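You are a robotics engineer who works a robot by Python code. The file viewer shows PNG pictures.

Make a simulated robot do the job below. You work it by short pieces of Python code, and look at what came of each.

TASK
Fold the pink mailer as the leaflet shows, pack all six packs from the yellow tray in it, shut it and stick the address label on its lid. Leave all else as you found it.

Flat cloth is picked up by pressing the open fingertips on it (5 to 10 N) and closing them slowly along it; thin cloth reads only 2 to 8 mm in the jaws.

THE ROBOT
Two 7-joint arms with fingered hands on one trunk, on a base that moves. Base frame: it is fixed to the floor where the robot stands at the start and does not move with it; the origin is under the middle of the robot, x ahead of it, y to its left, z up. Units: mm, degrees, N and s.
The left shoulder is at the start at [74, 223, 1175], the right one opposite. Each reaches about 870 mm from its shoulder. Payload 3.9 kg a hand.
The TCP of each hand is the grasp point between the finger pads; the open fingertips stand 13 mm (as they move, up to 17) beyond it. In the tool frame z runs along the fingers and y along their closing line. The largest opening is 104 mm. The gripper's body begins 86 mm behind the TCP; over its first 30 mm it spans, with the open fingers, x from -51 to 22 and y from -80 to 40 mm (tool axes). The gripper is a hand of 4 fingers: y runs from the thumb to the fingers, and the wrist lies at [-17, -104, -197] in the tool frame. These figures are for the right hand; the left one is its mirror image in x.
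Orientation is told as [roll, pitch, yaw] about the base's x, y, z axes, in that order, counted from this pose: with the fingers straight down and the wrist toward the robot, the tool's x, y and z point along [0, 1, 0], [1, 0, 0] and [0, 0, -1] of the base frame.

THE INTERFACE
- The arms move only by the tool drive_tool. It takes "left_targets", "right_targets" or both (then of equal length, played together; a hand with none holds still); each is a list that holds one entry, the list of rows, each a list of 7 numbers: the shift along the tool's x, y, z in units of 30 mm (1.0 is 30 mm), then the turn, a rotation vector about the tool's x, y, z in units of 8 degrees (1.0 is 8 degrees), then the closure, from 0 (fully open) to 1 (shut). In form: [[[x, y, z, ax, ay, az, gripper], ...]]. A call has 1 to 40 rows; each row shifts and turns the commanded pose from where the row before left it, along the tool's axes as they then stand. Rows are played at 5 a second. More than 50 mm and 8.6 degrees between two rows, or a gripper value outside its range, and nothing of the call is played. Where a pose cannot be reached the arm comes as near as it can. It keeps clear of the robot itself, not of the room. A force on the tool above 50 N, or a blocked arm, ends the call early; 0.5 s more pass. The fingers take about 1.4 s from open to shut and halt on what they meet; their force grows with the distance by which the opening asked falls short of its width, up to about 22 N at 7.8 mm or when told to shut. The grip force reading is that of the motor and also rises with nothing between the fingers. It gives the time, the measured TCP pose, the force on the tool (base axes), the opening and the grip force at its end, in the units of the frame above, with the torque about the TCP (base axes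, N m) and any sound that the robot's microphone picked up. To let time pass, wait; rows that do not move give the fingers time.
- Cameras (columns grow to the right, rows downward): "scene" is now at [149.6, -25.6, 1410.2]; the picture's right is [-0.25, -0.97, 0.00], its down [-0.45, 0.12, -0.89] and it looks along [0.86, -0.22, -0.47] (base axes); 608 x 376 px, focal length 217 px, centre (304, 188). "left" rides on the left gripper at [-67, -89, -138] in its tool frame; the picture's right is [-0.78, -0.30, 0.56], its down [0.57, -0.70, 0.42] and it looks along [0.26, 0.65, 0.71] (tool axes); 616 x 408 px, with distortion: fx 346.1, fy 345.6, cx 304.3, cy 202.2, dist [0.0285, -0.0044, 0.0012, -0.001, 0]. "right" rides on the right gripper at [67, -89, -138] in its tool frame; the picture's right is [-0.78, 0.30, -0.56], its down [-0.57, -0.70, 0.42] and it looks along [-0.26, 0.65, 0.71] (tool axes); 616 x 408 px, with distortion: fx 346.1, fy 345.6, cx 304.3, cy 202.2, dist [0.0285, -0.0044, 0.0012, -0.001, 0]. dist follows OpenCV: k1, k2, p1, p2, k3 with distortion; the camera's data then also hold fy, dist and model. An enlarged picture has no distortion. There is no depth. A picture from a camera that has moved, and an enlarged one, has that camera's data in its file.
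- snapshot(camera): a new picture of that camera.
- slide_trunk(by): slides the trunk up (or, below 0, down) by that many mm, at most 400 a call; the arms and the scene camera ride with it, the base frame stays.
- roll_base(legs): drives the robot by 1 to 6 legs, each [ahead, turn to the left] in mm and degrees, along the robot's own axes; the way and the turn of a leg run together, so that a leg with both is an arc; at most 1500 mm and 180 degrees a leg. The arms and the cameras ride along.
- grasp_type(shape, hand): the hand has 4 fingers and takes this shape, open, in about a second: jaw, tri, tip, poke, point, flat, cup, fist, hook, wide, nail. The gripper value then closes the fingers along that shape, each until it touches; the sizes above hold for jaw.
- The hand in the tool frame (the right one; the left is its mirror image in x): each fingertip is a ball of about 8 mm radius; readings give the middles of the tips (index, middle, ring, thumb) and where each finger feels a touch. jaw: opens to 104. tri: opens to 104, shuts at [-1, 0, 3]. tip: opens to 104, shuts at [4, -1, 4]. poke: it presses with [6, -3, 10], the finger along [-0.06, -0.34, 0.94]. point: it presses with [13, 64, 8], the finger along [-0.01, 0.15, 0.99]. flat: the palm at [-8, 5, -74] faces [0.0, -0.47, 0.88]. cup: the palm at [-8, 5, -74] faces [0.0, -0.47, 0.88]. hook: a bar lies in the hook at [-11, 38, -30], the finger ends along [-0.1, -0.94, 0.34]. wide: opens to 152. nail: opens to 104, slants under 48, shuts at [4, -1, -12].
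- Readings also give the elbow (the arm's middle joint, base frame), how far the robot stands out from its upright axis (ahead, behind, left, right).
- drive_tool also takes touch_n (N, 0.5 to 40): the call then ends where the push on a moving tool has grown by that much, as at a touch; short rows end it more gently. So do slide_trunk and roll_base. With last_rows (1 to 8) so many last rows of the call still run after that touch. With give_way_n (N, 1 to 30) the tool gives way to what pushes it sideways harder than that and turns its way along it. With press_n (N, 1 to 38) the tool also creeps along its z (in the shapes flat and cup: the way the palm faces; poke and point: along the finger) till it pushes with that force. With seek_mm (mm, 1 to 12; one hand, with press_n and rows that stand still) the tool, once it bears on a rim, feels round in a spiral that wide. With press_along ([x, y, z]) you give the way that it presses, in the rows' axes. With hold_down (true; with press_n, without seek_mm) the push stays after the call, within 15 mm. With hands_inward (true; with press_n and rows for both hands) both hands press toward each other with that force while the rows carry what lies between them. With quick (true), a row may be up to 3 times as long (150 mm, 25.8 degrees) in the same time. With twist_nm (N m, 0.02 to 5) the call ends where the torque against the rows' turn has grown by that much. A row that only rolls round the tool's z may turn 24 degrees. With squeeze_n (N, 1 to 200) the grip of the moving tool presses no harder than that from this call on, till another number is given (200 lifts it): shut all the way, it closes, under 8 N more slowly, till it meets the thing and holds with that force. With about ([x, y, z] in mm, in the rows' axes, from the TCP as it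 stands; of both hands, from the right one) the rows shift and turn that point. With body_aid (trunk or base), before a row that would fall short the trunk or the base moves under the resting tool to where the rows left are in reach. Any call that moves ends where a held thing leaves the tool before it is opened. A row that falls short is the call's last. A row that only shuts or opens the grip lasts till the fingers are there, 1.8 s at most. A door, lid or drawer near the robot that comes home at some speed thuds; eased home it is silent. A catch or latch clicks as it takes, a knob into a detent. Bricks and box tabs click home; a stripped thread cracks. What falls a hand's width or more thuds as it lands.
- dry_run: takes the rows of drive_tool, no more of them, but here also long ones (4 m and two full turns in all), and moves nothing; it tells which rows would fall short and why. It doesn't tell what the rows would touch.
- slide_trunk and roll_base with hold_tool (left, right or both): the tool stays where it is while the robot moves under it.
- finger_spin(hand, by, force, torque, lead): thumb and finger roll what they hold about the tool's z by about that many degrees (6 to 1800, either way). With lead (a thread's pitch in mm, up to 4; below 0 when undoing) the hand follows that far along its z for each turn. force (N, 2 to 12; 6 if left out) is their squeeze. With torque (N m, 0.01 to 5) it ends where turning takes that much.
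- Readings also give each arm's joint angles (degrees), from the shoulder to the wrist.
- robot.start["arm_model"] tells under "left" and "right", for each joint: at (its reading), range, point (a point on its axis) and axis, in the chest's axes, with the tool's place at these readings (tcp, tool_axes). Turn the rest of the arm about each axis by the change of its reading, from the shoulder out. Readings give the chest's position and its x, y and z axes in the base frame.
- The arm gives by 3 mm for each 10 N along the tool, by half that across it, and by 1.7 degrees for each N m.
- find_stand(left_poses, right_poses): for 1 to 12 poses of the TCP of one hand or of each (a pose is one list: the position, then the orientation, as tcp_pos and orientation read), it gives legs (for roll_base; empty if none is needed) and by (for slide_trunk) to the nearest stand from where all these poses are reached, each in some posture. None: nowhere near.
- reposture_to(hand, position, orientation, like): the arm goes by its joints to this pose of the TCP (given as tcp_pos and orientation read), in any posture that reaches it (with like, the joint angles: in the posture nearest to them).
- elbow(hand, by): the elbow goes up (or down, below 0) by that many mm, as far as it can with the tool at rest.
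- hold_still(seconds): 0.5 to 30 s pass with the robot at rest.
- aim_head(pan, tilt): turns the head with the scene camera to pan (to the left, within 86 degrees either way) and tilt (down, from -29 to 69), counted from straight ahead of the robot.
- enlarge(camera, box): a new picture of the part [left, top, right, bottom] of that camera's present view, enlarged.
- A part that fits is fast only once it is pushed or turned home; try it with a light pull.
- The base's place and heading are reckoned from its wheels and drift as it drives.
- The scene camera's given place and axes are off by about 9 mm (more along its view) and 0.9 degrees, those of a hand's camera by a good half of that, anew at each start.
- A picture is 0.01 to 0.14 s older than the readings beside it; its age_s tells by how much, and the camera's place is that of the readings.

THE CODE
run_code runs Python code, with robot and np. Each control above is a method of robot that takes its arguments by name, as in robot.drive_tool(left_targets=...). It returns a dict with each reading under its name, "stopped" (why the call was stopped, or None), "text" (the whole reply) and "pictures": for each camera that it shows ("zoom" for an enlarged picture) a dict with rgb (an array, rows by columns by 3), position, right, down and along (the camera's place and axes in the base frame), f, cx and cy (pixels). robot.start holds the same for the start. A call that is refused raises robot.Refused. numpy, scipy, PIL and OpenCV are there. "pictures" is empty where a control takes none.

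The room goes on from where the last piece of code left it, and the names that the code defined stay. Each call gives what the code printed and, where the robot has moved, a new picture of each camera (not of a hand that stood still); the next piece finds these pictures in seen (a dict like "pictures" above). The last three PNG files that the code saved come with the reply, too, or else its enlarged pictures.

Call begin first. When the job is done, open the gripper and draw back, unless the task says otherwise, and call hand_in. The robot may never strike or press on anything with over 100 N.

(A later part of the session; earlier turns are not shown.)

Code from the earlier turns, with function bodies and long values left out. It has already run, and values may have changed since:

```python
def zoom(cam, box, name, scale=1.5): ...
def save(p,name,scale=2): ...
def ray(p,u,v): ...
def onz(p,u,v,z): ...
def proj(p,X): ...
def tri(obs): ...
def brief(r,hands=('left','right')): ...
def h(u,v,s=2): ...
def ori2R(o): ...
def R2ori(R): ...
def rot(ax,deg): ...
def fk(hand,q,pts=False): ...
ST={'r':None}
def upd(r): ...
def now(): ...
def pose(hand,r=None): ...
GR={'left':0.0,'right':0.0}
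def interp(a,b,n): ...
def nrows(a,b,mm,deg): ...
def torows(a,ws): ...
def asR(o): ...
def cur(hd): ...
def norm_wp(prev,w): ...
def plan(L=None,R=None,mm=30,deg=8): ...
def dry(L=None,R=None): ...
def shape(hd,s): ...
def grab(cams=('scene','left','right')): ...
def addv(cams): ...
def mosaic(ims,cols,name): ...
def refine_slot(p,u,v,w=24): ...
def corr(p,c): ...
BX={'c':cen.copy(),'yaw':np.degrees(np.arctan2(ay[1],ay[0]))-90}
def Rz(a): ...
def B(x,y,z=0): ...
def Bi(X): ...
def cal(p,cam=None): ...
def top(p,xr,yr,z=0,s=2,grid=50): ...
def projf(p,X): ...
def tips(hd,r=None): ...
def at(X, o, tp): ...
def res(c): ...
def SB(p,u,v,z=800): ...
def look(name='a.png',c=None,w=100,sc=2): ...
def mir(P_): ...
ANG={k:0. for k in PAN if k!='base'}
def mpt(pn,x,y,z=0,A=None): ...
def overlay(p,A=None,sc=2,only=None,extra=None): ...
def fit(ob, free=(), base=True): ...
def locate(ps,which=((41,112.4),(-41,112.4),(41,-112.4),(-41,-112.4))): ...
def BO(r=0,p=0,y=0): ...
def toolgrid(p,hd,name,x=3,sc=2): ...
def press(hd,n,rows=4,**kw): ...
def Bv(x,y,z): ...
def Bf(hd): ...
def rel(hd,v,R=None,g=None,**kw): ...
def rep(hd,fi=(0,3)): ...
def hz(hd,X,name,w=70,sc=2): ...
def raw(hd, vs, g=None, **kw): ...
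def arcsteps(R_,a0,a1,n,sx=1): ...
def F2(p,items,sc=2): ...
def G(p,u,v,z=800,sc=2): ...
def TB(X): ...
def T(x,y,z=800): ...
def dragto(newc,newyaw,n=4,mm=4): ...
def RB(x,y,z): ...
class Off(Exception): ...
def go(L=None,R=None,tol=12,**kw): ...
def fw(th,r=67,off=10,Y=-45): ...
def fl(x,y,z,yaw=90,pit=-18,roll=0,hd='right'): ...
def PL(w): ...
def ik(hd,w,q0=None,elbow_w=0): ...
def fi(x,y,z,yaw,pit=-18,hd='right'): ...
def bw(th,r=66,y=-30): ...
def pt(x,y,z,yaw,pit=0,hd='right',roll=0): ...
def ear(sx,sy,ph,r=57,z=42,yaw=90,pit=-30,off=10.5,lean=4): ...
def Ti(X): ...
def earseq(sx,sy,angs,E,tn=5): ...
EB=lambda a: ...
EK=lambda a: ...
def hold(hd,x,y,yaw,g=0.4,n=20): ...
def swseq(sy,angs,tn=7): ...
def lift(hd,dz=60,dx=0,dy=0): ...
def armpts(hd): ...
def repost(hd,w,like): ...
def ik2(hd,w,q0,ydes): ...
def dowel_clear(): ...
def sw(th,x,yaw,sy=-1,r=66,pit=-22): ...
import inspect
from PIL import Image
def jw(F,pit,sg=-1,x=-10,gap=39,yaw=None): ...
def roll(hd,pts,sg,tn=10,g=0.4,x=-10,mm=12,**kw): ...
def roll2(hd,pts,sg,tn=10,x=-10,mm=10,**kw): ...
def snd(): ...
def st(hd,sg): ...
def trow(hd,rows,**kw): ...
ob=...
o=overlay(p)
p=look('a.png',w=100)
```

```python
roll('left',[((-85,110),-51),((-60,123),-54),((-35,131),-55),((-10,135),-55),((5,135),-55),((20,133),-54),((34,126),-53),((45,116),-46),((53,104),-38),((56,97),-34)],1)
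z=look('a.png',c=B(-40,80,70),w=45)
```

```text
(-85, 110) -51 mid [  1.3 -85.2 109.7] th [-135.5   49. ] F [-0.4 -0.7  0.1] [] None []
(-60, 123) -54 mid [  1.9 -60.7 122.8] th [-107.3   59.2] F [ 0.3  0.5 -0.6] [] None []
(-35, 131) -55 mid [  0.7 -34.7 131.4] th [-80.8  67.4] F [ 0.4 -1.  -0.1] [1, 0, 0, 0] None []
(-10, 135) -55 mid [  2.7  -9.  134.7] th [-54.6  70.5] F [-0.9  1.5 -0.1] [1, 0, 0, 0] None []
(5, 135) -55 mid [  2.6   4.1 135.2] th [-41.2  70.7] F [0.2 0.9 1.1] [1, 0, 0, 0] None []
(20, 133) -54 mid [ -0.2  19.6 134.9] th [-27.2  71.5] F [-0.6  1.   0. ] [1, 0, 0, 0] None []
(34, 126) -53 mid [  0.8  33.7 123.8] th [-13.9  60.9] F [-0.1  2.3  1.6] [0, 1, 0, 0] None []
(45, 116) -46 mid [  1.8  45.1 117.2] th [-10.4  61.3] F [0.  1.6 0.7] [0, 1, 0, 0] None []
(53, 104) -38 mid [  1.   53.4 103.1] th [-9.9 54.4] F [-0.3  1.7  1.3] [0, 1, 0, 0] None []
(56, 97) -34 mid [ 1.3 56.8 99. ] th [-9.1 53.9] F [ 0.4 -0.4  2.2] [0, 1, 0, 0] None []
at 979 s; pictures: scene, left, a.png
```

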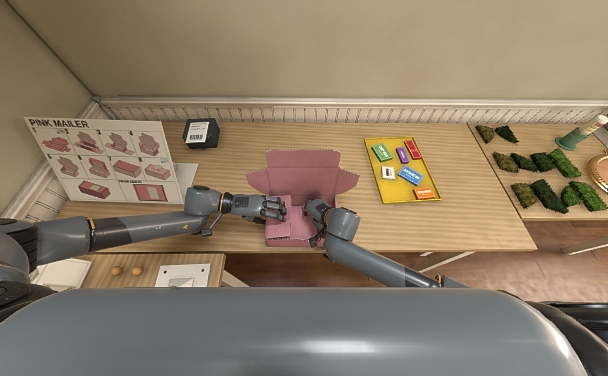

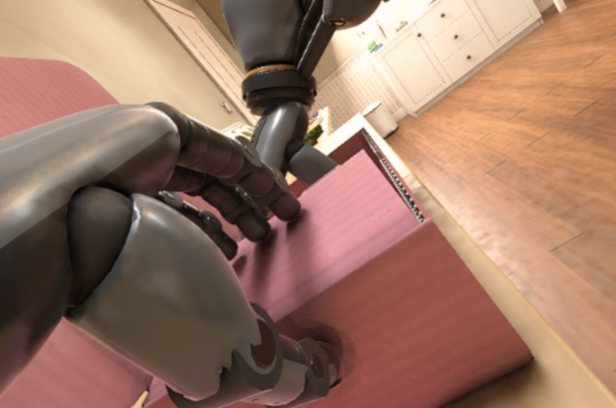

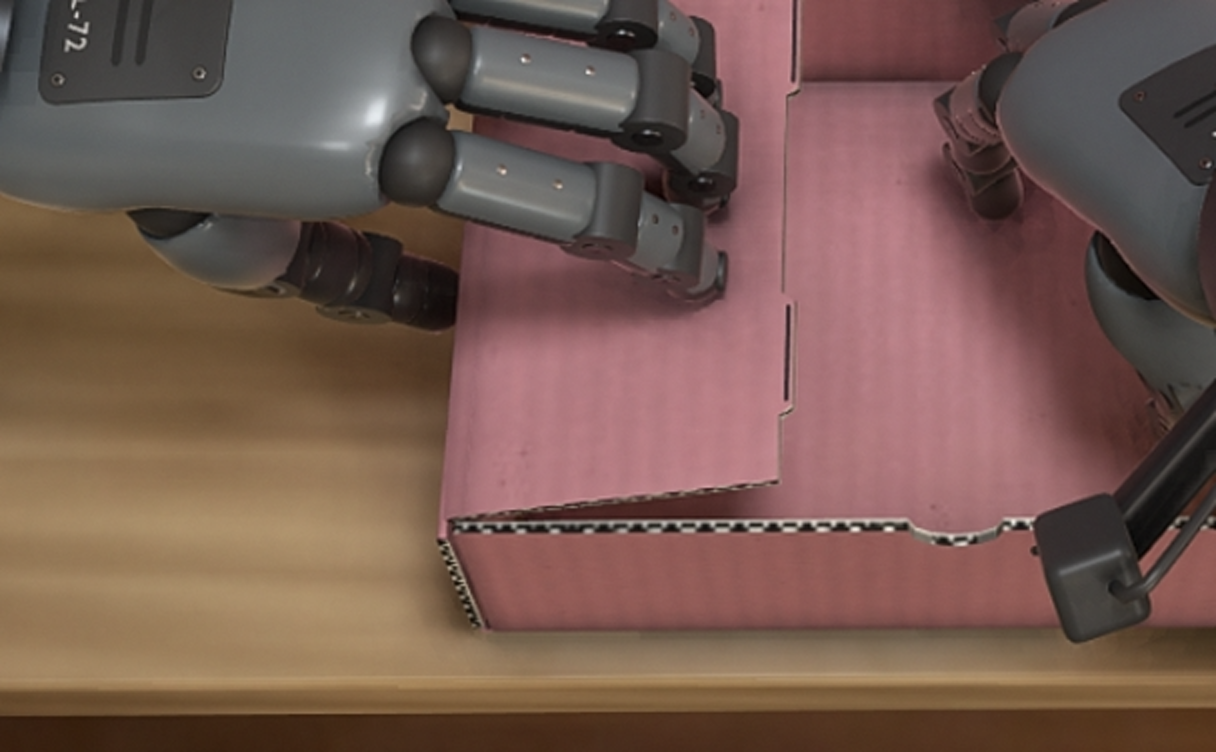

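```python
roll('left',[((58,88),-29),((59,78),-25),((58,67),-21),((56,56),-17),((52,45),-14)],1,tn=7)
if not ST['r']['stopped']:
    roll2('left',[((48,42),-10,0.54),((41,33),-3,0.65),((33,27),2,0.75)],1)
print(ST['r']['left_joint angles'])
z=look('a.png',c=B(-20,80,60),w=50)
zl=hz('right',B(10,110,10),'b.png',w=110)
```

```text
(58, 88) -29 mid [ 1.2 57.9 89.3] th [-11.5  50.8] F [ 0.2 -0.8  1.1] [0, 1, 0, 0] None []
(59, 78) -25 mid [ 0.5 57.5 78.4] th [-13.3  45.5] F [ 0.5 -0.8  1.9] [0, 1, 0, 0] None []
(58, 67) -21 mid [-0.2 57.4 67.8] th [-16.8  39.6] F [-0.4 -0.2  1.1] [0, 1, 0, 0] None []
(56, 56) -17 mid [ 1.5 57.1 56.6] th [-17.9  32.5] F [-0.2  0.2  2.1] [1, 1, 0, 0] None []
(52, 45) -14 mid [ 1.  50.2 45.7] th [-26.4  26.7] F [ 0.4 -0.8  2.1] [1, 1, 0, 0] None []
(48, 42) -10 0.54 mid [ 1.  55.  41.3] th [-10.1  31. ] F [ 0.3 -1.4  1.4] [1, 1, 0, 0] 52.9 5.0 None []
(41, 33) -3 0.65 mid [ 0.2 42.1 35.7] th [-11.  34.] F [-0.2 -2.1 -0.5] [1, 1, 0, 1] 39.2 5.5 stopped in row 2 (left hand): the held thing left the tool; the commanded pose is now the measured one []
[58.9, 57.7, -113.3, 96.8, -24.6, 14.0, 70.5]
at 985 s; pictures: scene, left, a.png, b.png
```

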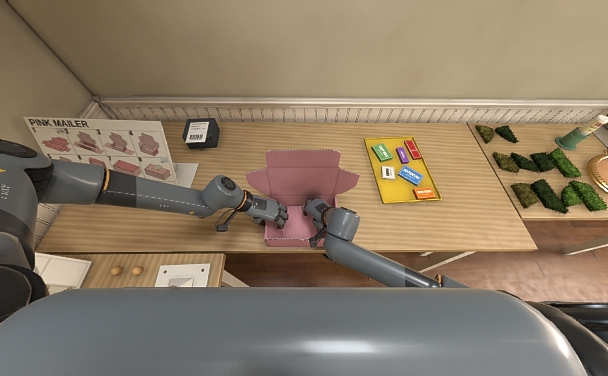

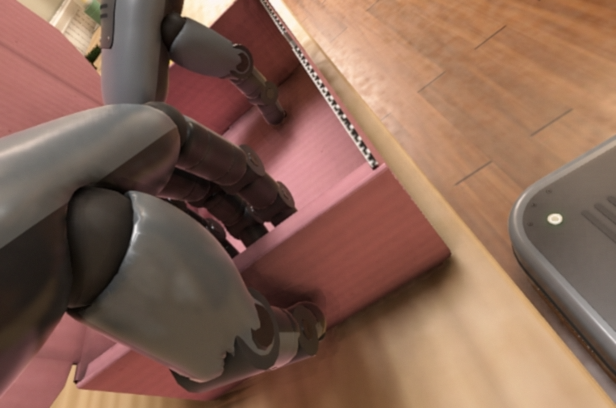

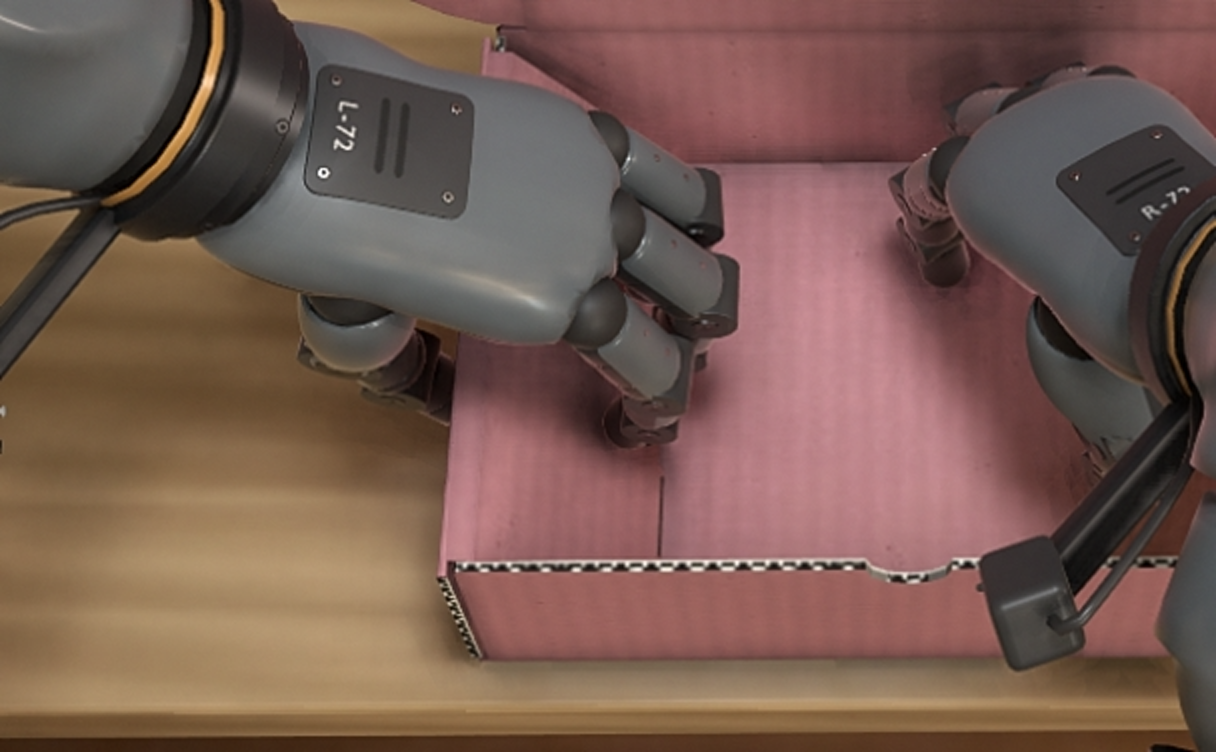

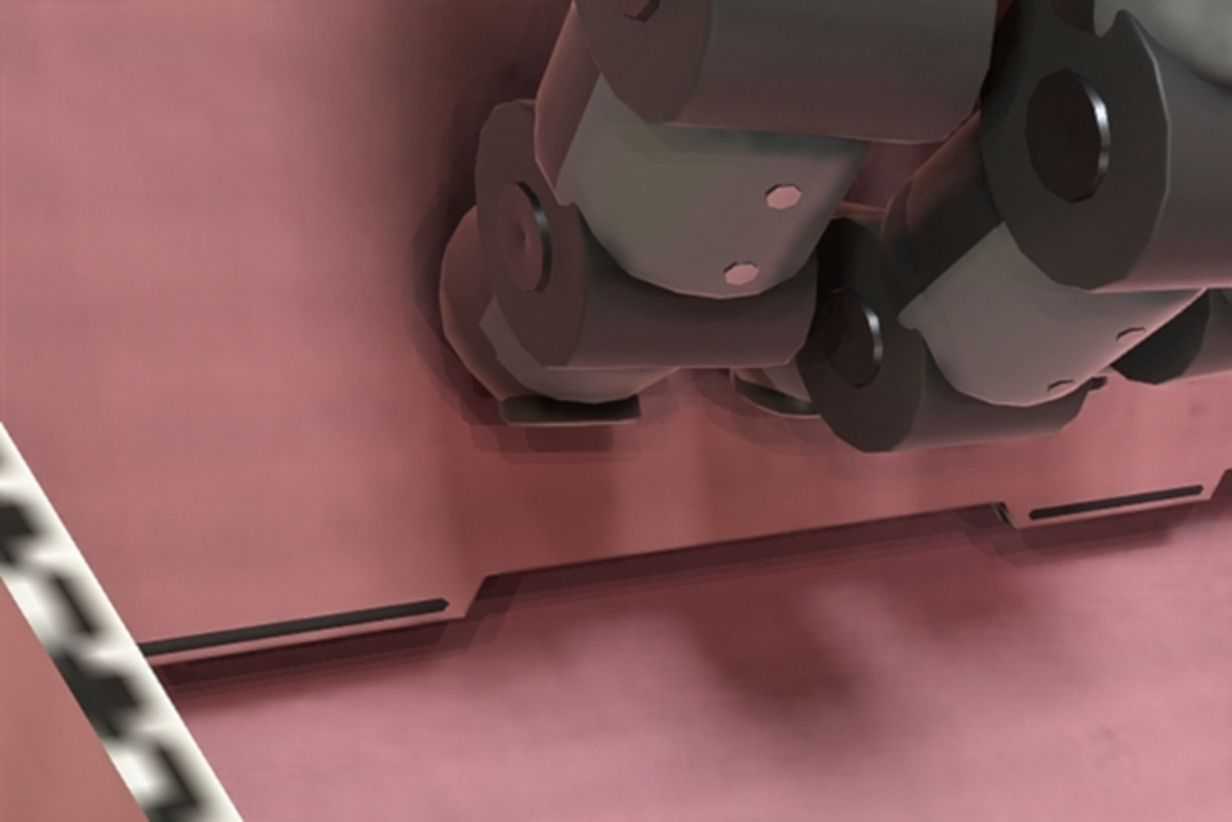

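```python
roll2('left',[((36,30),0,0.70),((30,28),2,0.77)],1)
trow('left',[[0,0,0,0,0,0,0.88],[0,0,0,0,0,0,1],[0,0,0,0,0,0,1],[0,0,0,0,0,0,1]]); GR['left']=1; st('left',1)
zl=hz('right',B(10,110,10),'b.png',w=110)
```

```text
(36, 30) 0 0.7 mid [ 0.5 31.8 31.3] th [-8.4 32.6] F [-2.   4.   2.4] [1, 1, 0, 1] 29.7 4.9 None []
(30, 28) 2 0.77 mid [ 0.4 29.3 30.3] th [-9.5 33.3] F [-2.   5.1  3.7] [1, 1, 0, 1] 26.3 9.6 None []
tcp [-10.5 110.4  34.5] mid [ 0.2 28.9 30.4] th [-8.6 33.8] F [-2.   6.8  4.7] 23.2 22.1 None []
at 988 s; pictures: scene, left, b.png
```

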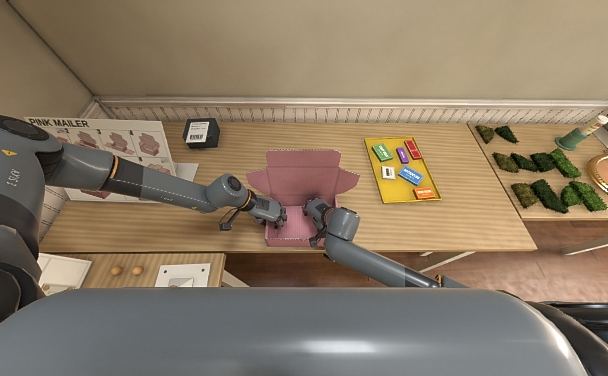

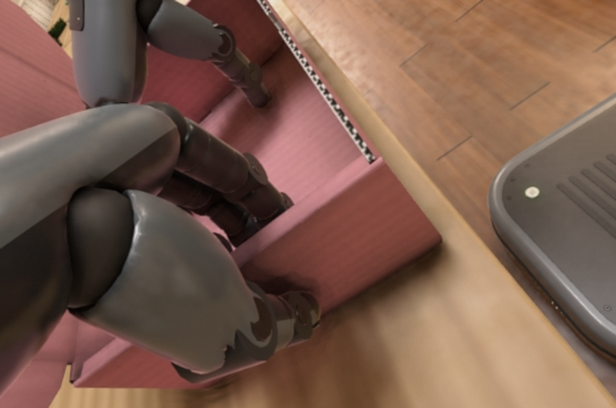

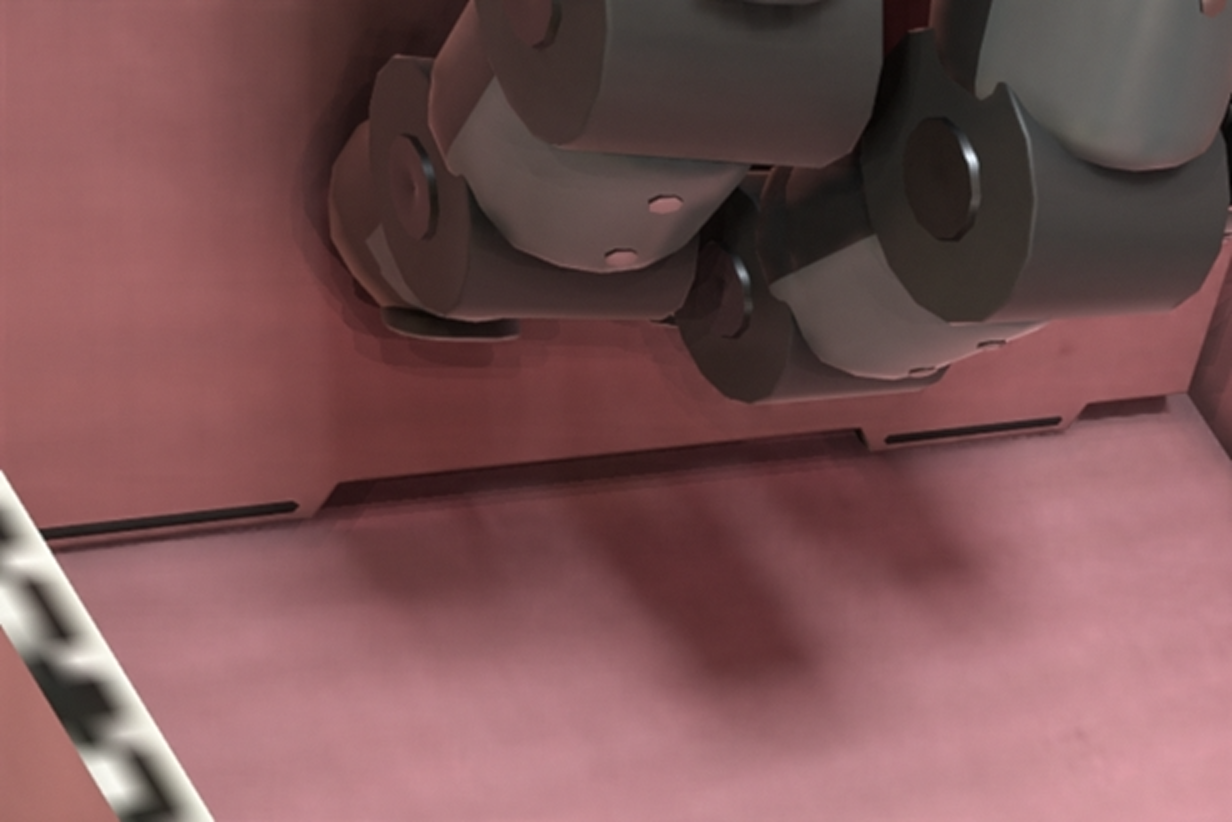

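```python
def tipstep(hd,sg,da,Fd=(0,0,-3),k=0.3,ab=(0,-8,2),g=1):
    F=Bf(hd)-np.array(Fd); v=np.clip(k*F,-2.5,2.5)
    R=pose(hd)[1]; t=R.T@Bv(*v)/30
    trow(hd,[[*map(float,t),da/8,0,0,g],[0,0,0,0,0,0,g],[0,0,0,0,0,0,g]],about=list(ab)); st(hd,sg)
tipstep('left',1,0)
for i in range(8):
    tipstep('left',1,-2.5)
    if ST['r']['left_width']<10.8: break
print(R2ori(pose('left')[1]),ST['r']['left_touch'])
zl=hz('right',B(10,110,10),'b.png',w=110)
```

```text
tcp [-11.  110.9  35.1] mid [-0.2 28.4 31.1] th [-7.5 34.1] F [-1.   4.8  0.4] 22.3 22.0 None []
tcp [-10.6 111.7  34.8] mid [-0.2 26.7 31.8] th [-7.8 31.7] F [-1.3  4.2 -0.2] 21.5 21.7 None []
tcp [-10.6 113.1  35.6] mid [-0.2 25.4 33.5] th [-7.4 32.9] F [-0.1  3.6 -0.4] 20.7 22.2 None []
tcp [-11.  113.2  37.1] mid [-0.7 25.4 35.8] th [-7.3 33.8] F [-1.8  0.5 -1.5] 18.9 21.9 None []
tcp [-11.4 113.7  37.5] mid [-0.3 23.9 36.5] th [-7.7 33.7] F [-0.3  3.  -0.3] 17.9 21.3 None []
tcp [-10.5 113.9  39.8] mid [ 0.2 23.  38.2] th [-7.8 35.6] F [ 1.2  1.9 -2.2] 16.2 22.0 None []
tcp [-10.3 114.   40.4] mid [ 0.4 22.9 39.5] th [-6.2 36. ] F [ 0.1  2.  -1.1] 15.3 22.5 None []
tcp [-10.3 115.6  41.8] mid [ 0.8 19.8 42.5] th [-7.6 37. ] F [ 0.8  1.4 -1.7] 15.2 22.0 None []
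tcp [ -9.9 115.6  42.6] mid [ 0.9 18.9 44.6] th [-7.  37.2] F [-0.3 -0.  -2.2] 14.4 22.1 None []
[  0.  -17.8 -96.2] [[-8.4, 9.8, 3.8], [11.8, 11.2, 1.7], [31.3, 11.6, -2.0], [-0.6, -6.2, 4.2]]
at 996 s; pictures: scene, left, b.png
```

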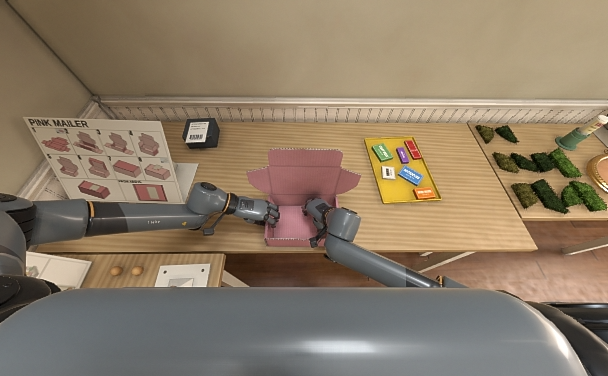

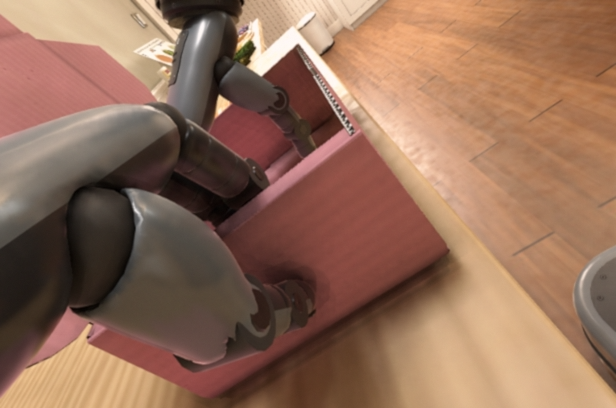

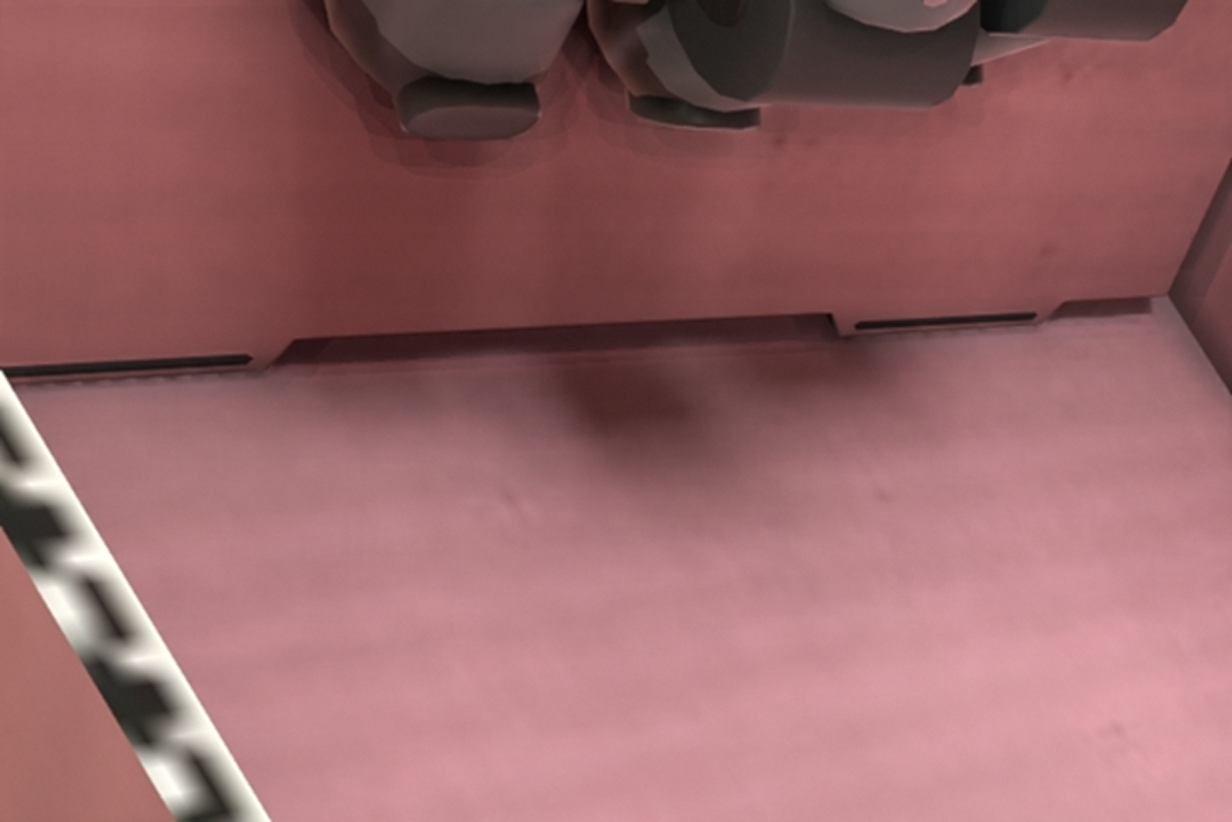

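```python
for i in range(3):
    raw('left',[(0,0,-2.2),(0,0,0),(0,0,0)]); st('left',1)
    if Bf('left')[2]>2: break
trow('left',[[0,0,0,0,0,0,0.9],[0,0,0,0,0,0,0.8],[0,0,0,0,0,0,0.78]]); GR['left']=0.78; st('left',1)
go(L=[(B(-10,113,24),BO(0,2,-90),0.78)],touch_n=8,mm=8,deg=5); st('left',1)
zl=hz('right',B(10,110,10),'b.png',w=110)
```

```text
tcp [ -9.5 115.8  40.3] mid [ 1.3 18.8 42.3] th [-7.1 34.9] F [-0.5  1.1 -2.2] 14.4 21.7 None []
tcp [-10.6 114.9  37.5] mid [ 0.2 19.7 39.6] th [-6.4 32. ] F [-0.   3.   0.1] 14.4 21.7 None []
tcp [ -9.5 116.4  36.8] mid [ 1.3 18.2 38.9] th [-7.9 31.3] F [-1.3  4.4  0.9] 14.5 21.8 None []
tcp [-10.6 115.9  35.8] mid [ 0.4 21.7 39.1] th [-11.6  29. ] F [-0.7 -1.1  0. ] 20.9 0.1 None []
L [959.9 272.4 826.8] [ -0.1   2.  -95.9] F [-0.8 -0.5  1.1] w 20.9 ff 0.1 elb [ 909.7  589.  1284. ]
  > left_touch: [-, -, [31.0, 10.2, 0.0], [1.2, -8.3, 1.8]]
  > right_touch: [-, [-9.4, 38.2, 12.7], -, [2.8, -47.5, 12.2]]
tcp [-10.  113.   24.8] mid [ 1.1 24.5 21.5] th [-10.2  23.5] F [-0.7 -0.6  1.1] 20.9 0.1 None []
at 1001 s; pictures: scene, left, b.png
```

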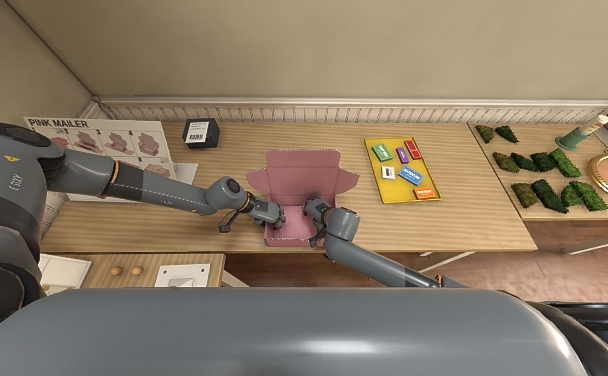

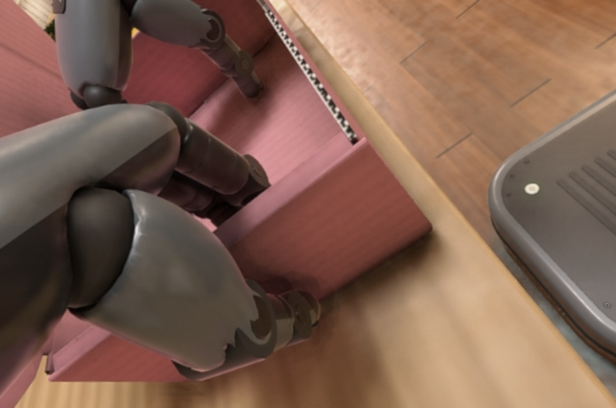

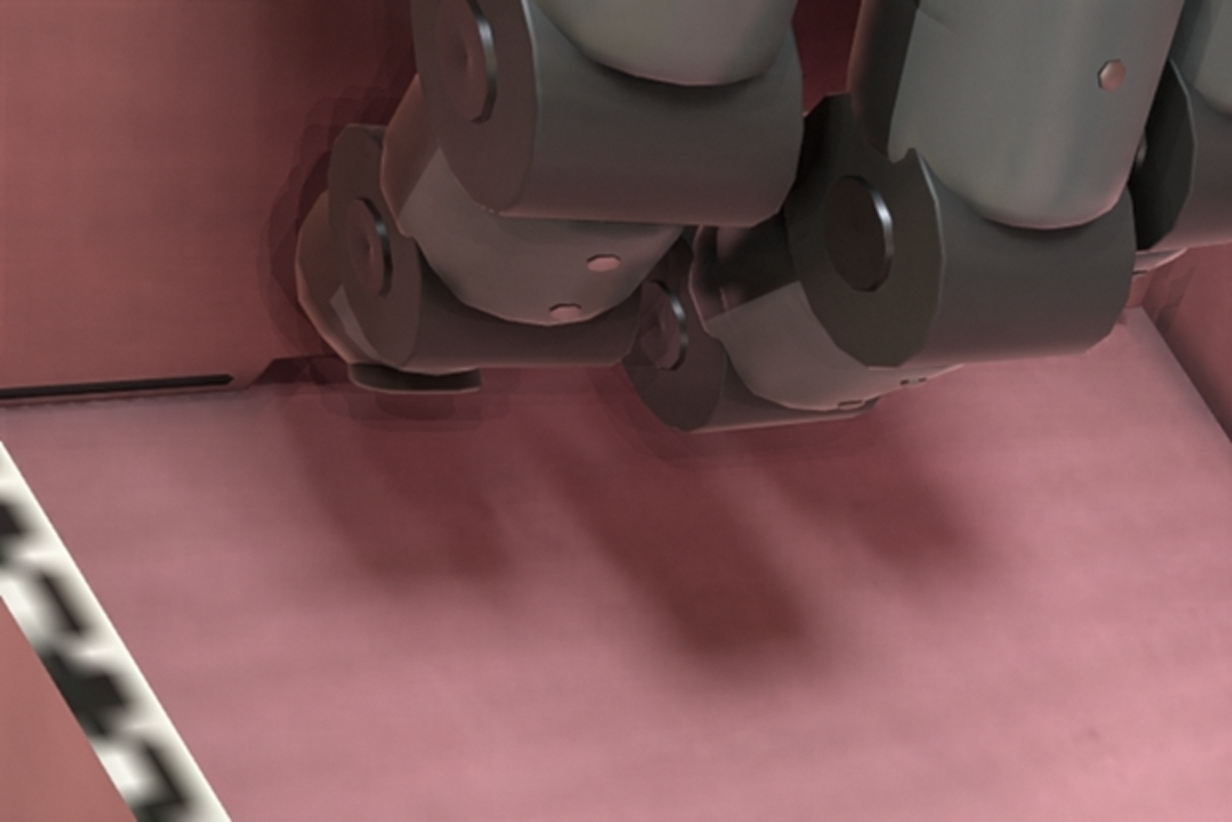

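```python
trow('left',[[0,0,0,0,0,0,0.88],[0,0,0,0,0,0,1],[0,0,0,0,0,0,1],[0,0,0,0,0,0,1]]); GR['left']=1; st('left',1)
for i in range(7):
    if ST['r']['left_width']<10.6 or snd(): break
    tipstep('left',1,-2.5,Fd=(0,0,0),k=0.25)
print(R2ori(pose('left')[1]),ST['r']['left_touch'])
zl=hz('right',B(10,110,10),'b.png',w=110)
```

```text
tcp [-10.6 114.8  22.2] mid [ 0.4 15.4 19.1] th [-6.1 22.3] F [-1.2  4.6  0.5] 10.7 22.5 None []
tcp [-10.7 115.2  22.7] mid [ 0.3 15.  20. ] th [-6.5 22.3] F [-0.3  3.9 -0.5] 9.5 21.8 None []
[ -0.5  -0.4 -95.6] [[-8.0, 4.5, 3.6], [10.5, 4.5, 4.2], None, [0.6, -3.6, 1.3]]
at 1004 s; pictures: scene, left, b.png
```

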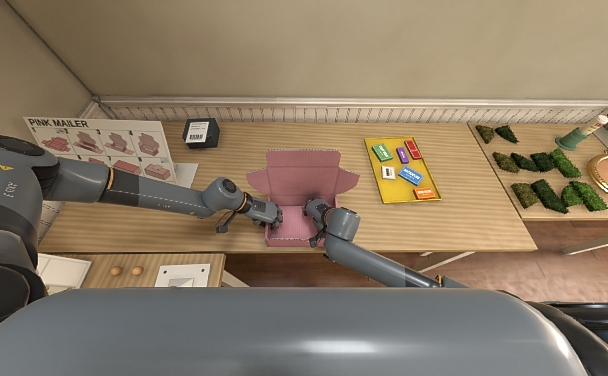

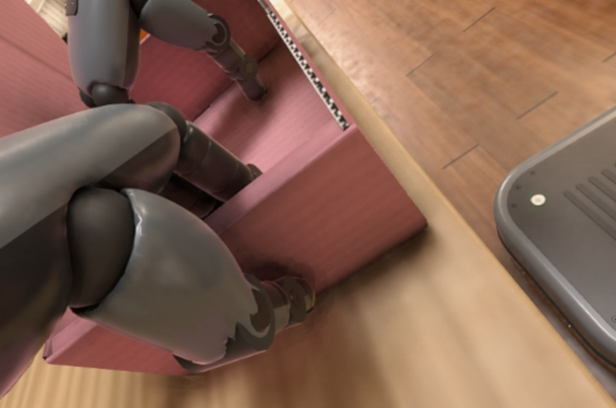

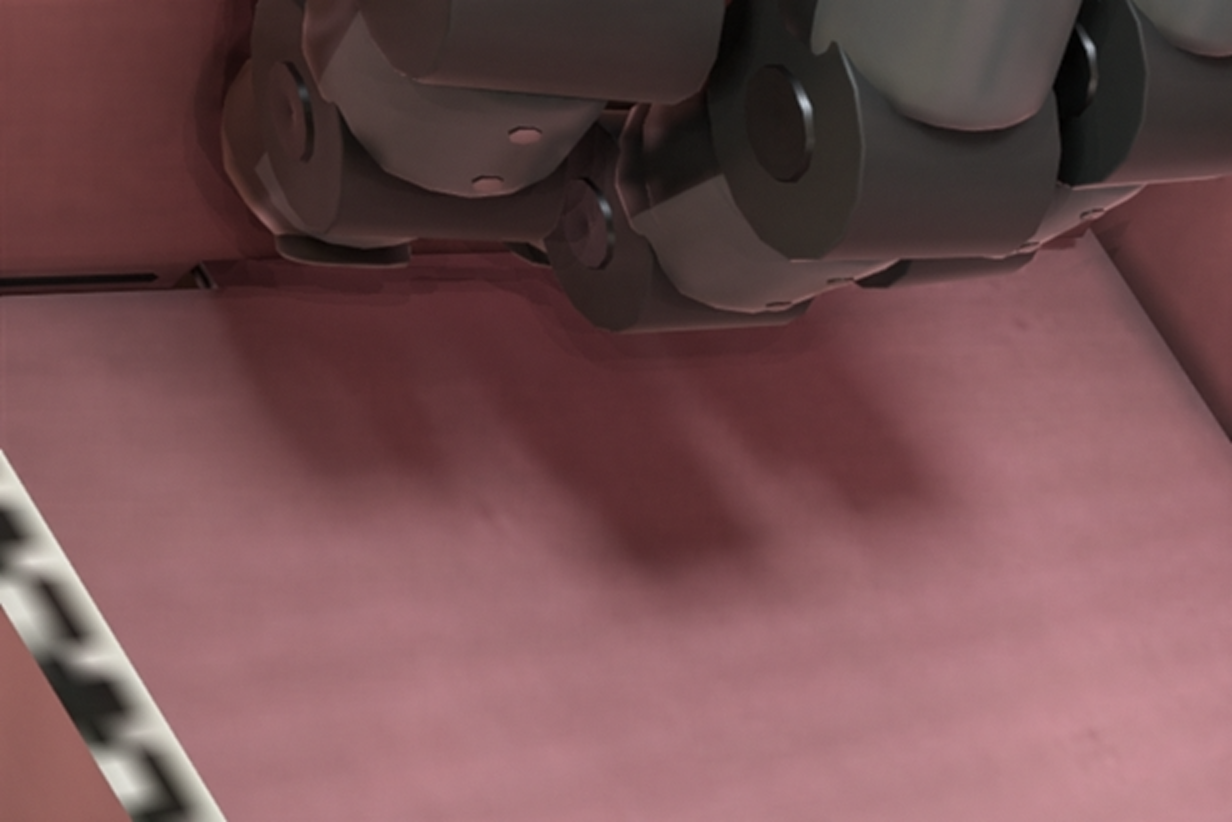

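```python
tipstep('left',1,2,Fd=(0,0,1),k=0.3)
for s in (10,5):
    trow('left',[[0,0,0,0,0,0,1]]*4,squeeze_n=s); st('left',1)
trow('left',[[0,0,0,0,0,0,1]]*2+[[0,0,0,0,0,0,0.92],[0,0,0,0,0,0,0.86],[0,0,0,0,0,0,0.8],[0,0,0,0,0,0,0.75],[0,0,0,0,0,0,0.75]]); GR['left']=0.75; st('left',1)
trow('left',[[0,0,0,0,0,0,0.65]]*2,squeeze_n=200); GR['left']=0.65; st('left',1)
go(L=[(B(-10,116,70),BO(0,0,-90),0.65)],touch_n=5); print(snd())
zl=hz('right',B(0,110,10),'b.png',w=130)
```

```text
tcp [-10.8 115.2  22.6] mid [ 0.1 15.  19.6] th [-6.5 22.6] F [-0.1  4.1  0.9] 9.5 21.8 None []
tcp [ -9.3 116.3  23.8] mid [ 1.6 14.  20.8] th [-8.2 22.1] F [0.9 2.7 0.2] 11.2 10.2 None []
tcp [ -9.4 115.9  24.2] mid [ 1.6 14.4 21.2] th [-8.9 22.8] F [ 0.5  0.9 -0.2] 10.3 5.2 None ['heard: click, click']
tcp [-11.3 115.4  23.2] mid [-0.1 24.4 18.8] th [-18.4  20.6] F [ 1.1 -0.5 -0.3] 26.1 0.1 None ['heard: click, click']
tcp [-11.2 115.5  23.2] mid [ 0.3 29.5 19.4] th [-23.1  20.4] F [-0.1 -0.2 -0.4] 36.2 0.0 None []
L [961.  276.  872.2] [  0.1   0.  -95.7] F [-0.3  0.7 -0.8] w 36.3 ff 0.1 elb [ 909.4  601.7 1313.6]
  > right_touch: [-, [-9.8, 38.1, 13.2], [-38.6, 58.8, -39.8], [3.3, -47.7, 11.9]]
[]
at 1012 s; pictures: scene, left, b.png
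```

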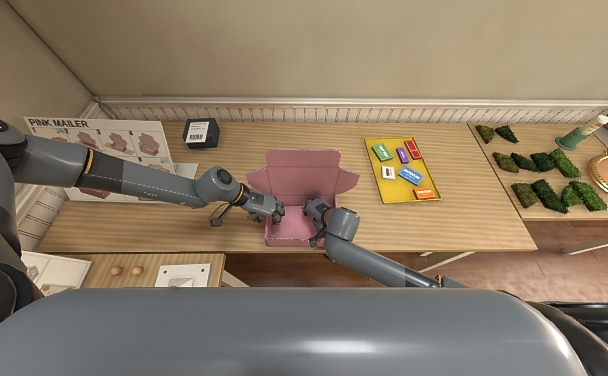

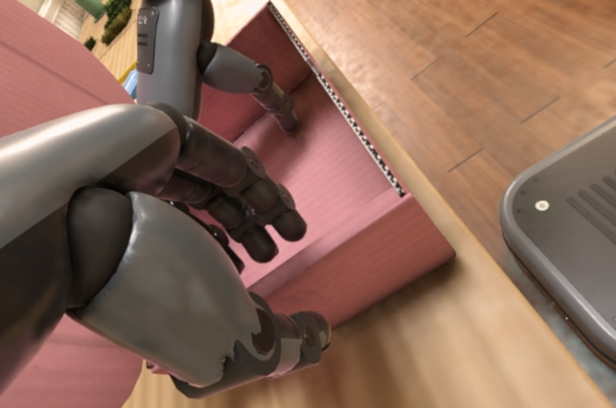

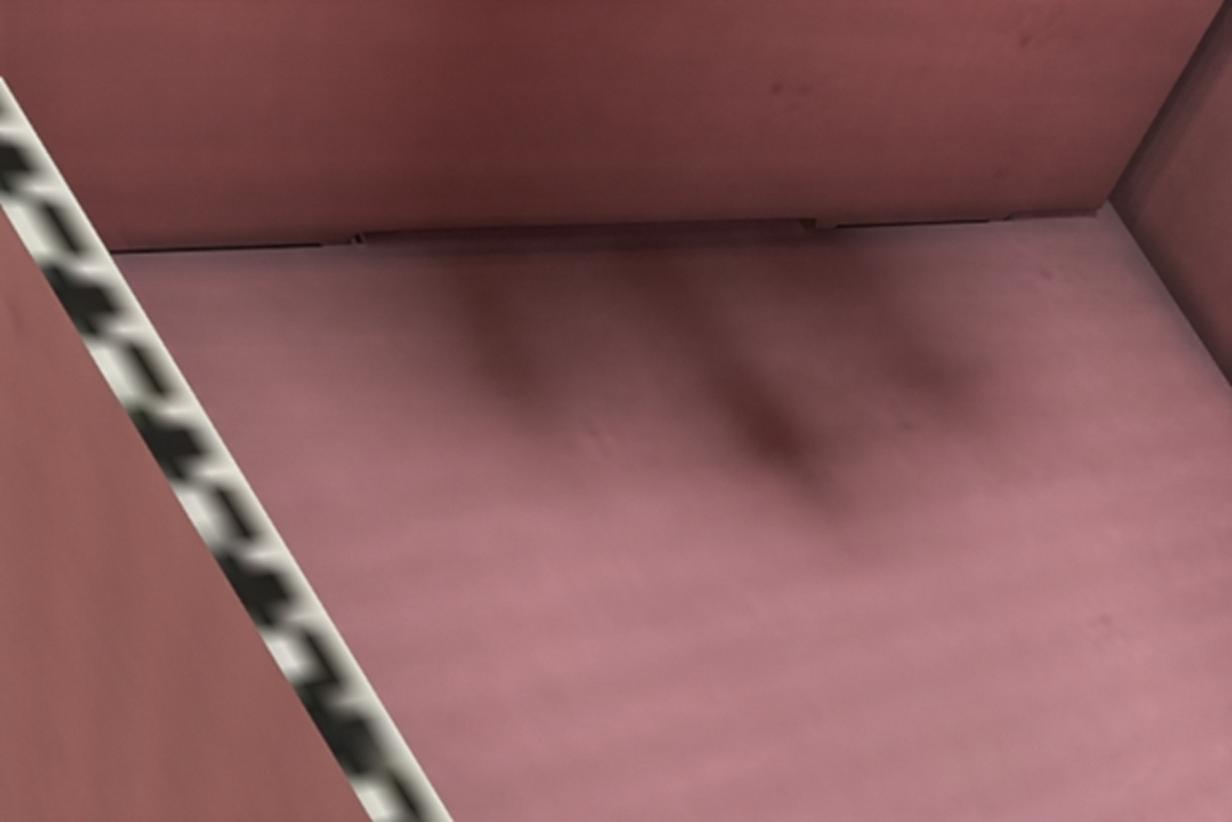

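```python
go(L=[(B(-10,116,120),BO(0,0,-90),0.65),(B(-50,200,150),BO(0,-10,-60),0.4)],touch_n=6)
rel('right',(-4,0,6)); 
lift('right',110)
go(R=[(B(-20,-100,160),BO(0,0,28),0.4),(B(-40,-240,160),BO(0,0,15),0.0)])
p=look('a.png',w=100)
z=look('b.png',c=T(300,-410,15) if T.__code__.co_argcount==3 else None,w=55)
```

```text
L [927.8 361.7 953.7] [  0.1 -10.  -65.8] F [-0.8  0.5  0.4] w 60.4 ff 0.1 elb [ 730.7  717.6 1337.8]
  > right_touch: [-, [-10.2, 38.3, 13.6], [-39.0, 59.6, -40.0], [2.9, -47.0, 12.0]]
R [959.2 119.8 815.1] [-0.2 -0.5 22.4] F [ 3.1 -0.3  6.1] w 60.9 ff 0.1 elb [ 619.  -162.8 1094.2]
  > right_touch: [-, [-9.4, 39.1, 13.0], -, [3.1, -42.9, 12.2]]
  off right [-1.6 -0.5 -5.5] 0.0
  off right [-1.3 -1.4 -4.5] 0.3
R [894.9 -73.6 961.9] [-0.4  0.1  9.2] F [ 0.2  0.6 -0.8] w 102.9 ff 0.0 elb [ 504.4 -268.9 1261.9]
at 1022 s; pictures: scene, right, left, a.png, b.png
```

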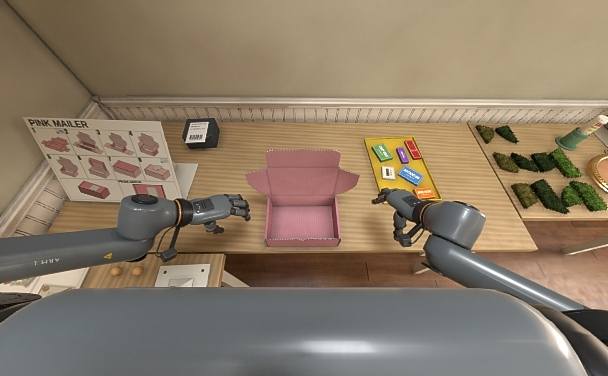

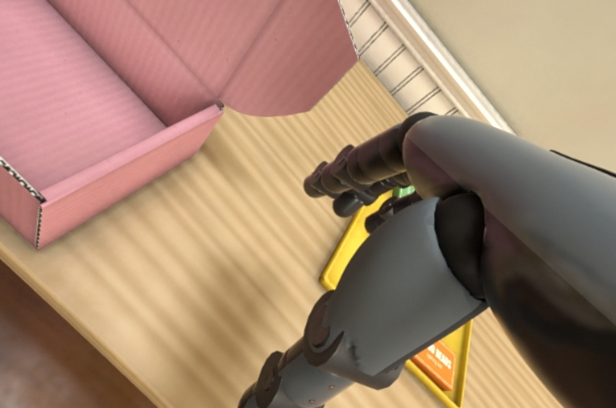

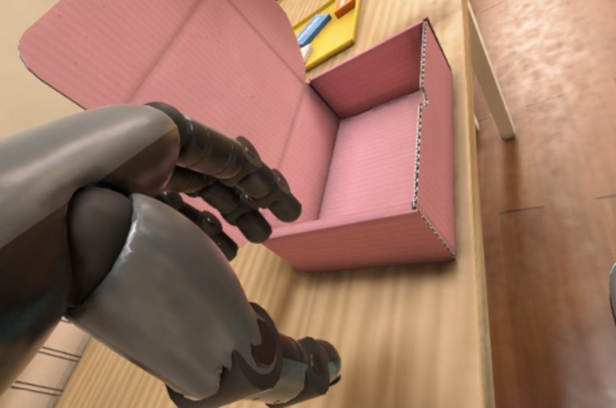

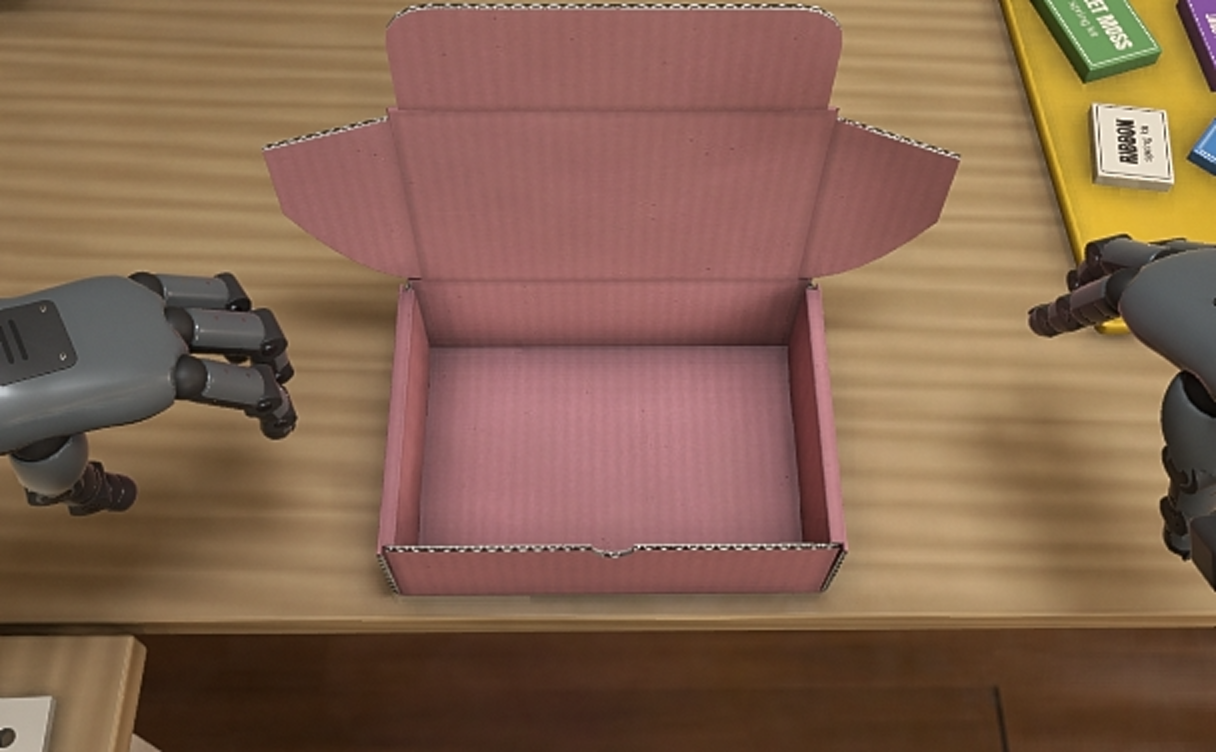

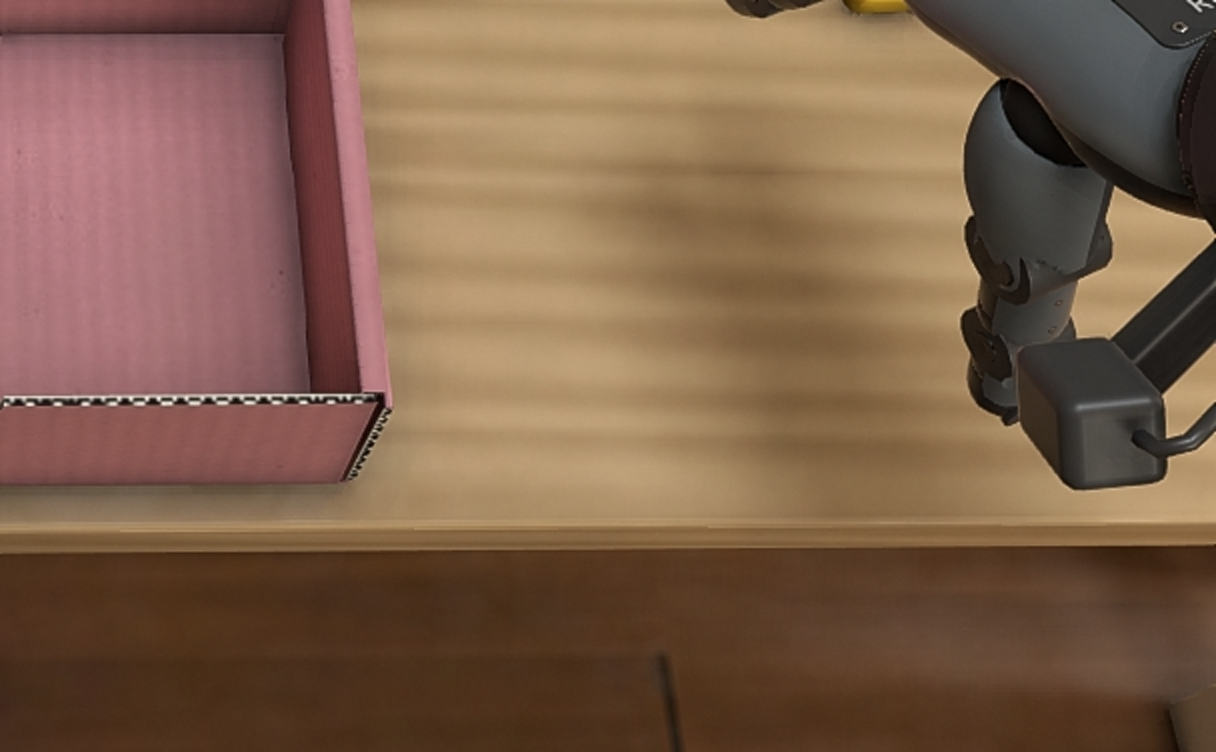

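```python
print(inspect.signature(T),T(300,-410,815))
go(R=[(B(-60,-300,130),BO(0,0,15),0.0)])
zt=look('a.png',c=np.array([1160,-290,812.]),w=52)
zl=look('b.png',c=np.array([1180,700,920.]),w=80)
```

```text
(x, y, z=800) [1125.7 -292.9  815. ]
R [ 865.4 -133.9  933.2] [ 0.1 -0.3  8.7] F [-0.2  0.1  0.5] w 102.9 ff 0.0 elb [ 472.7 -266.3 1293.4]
at 1023 s; pictures: scene, right, a.png, b.png
```

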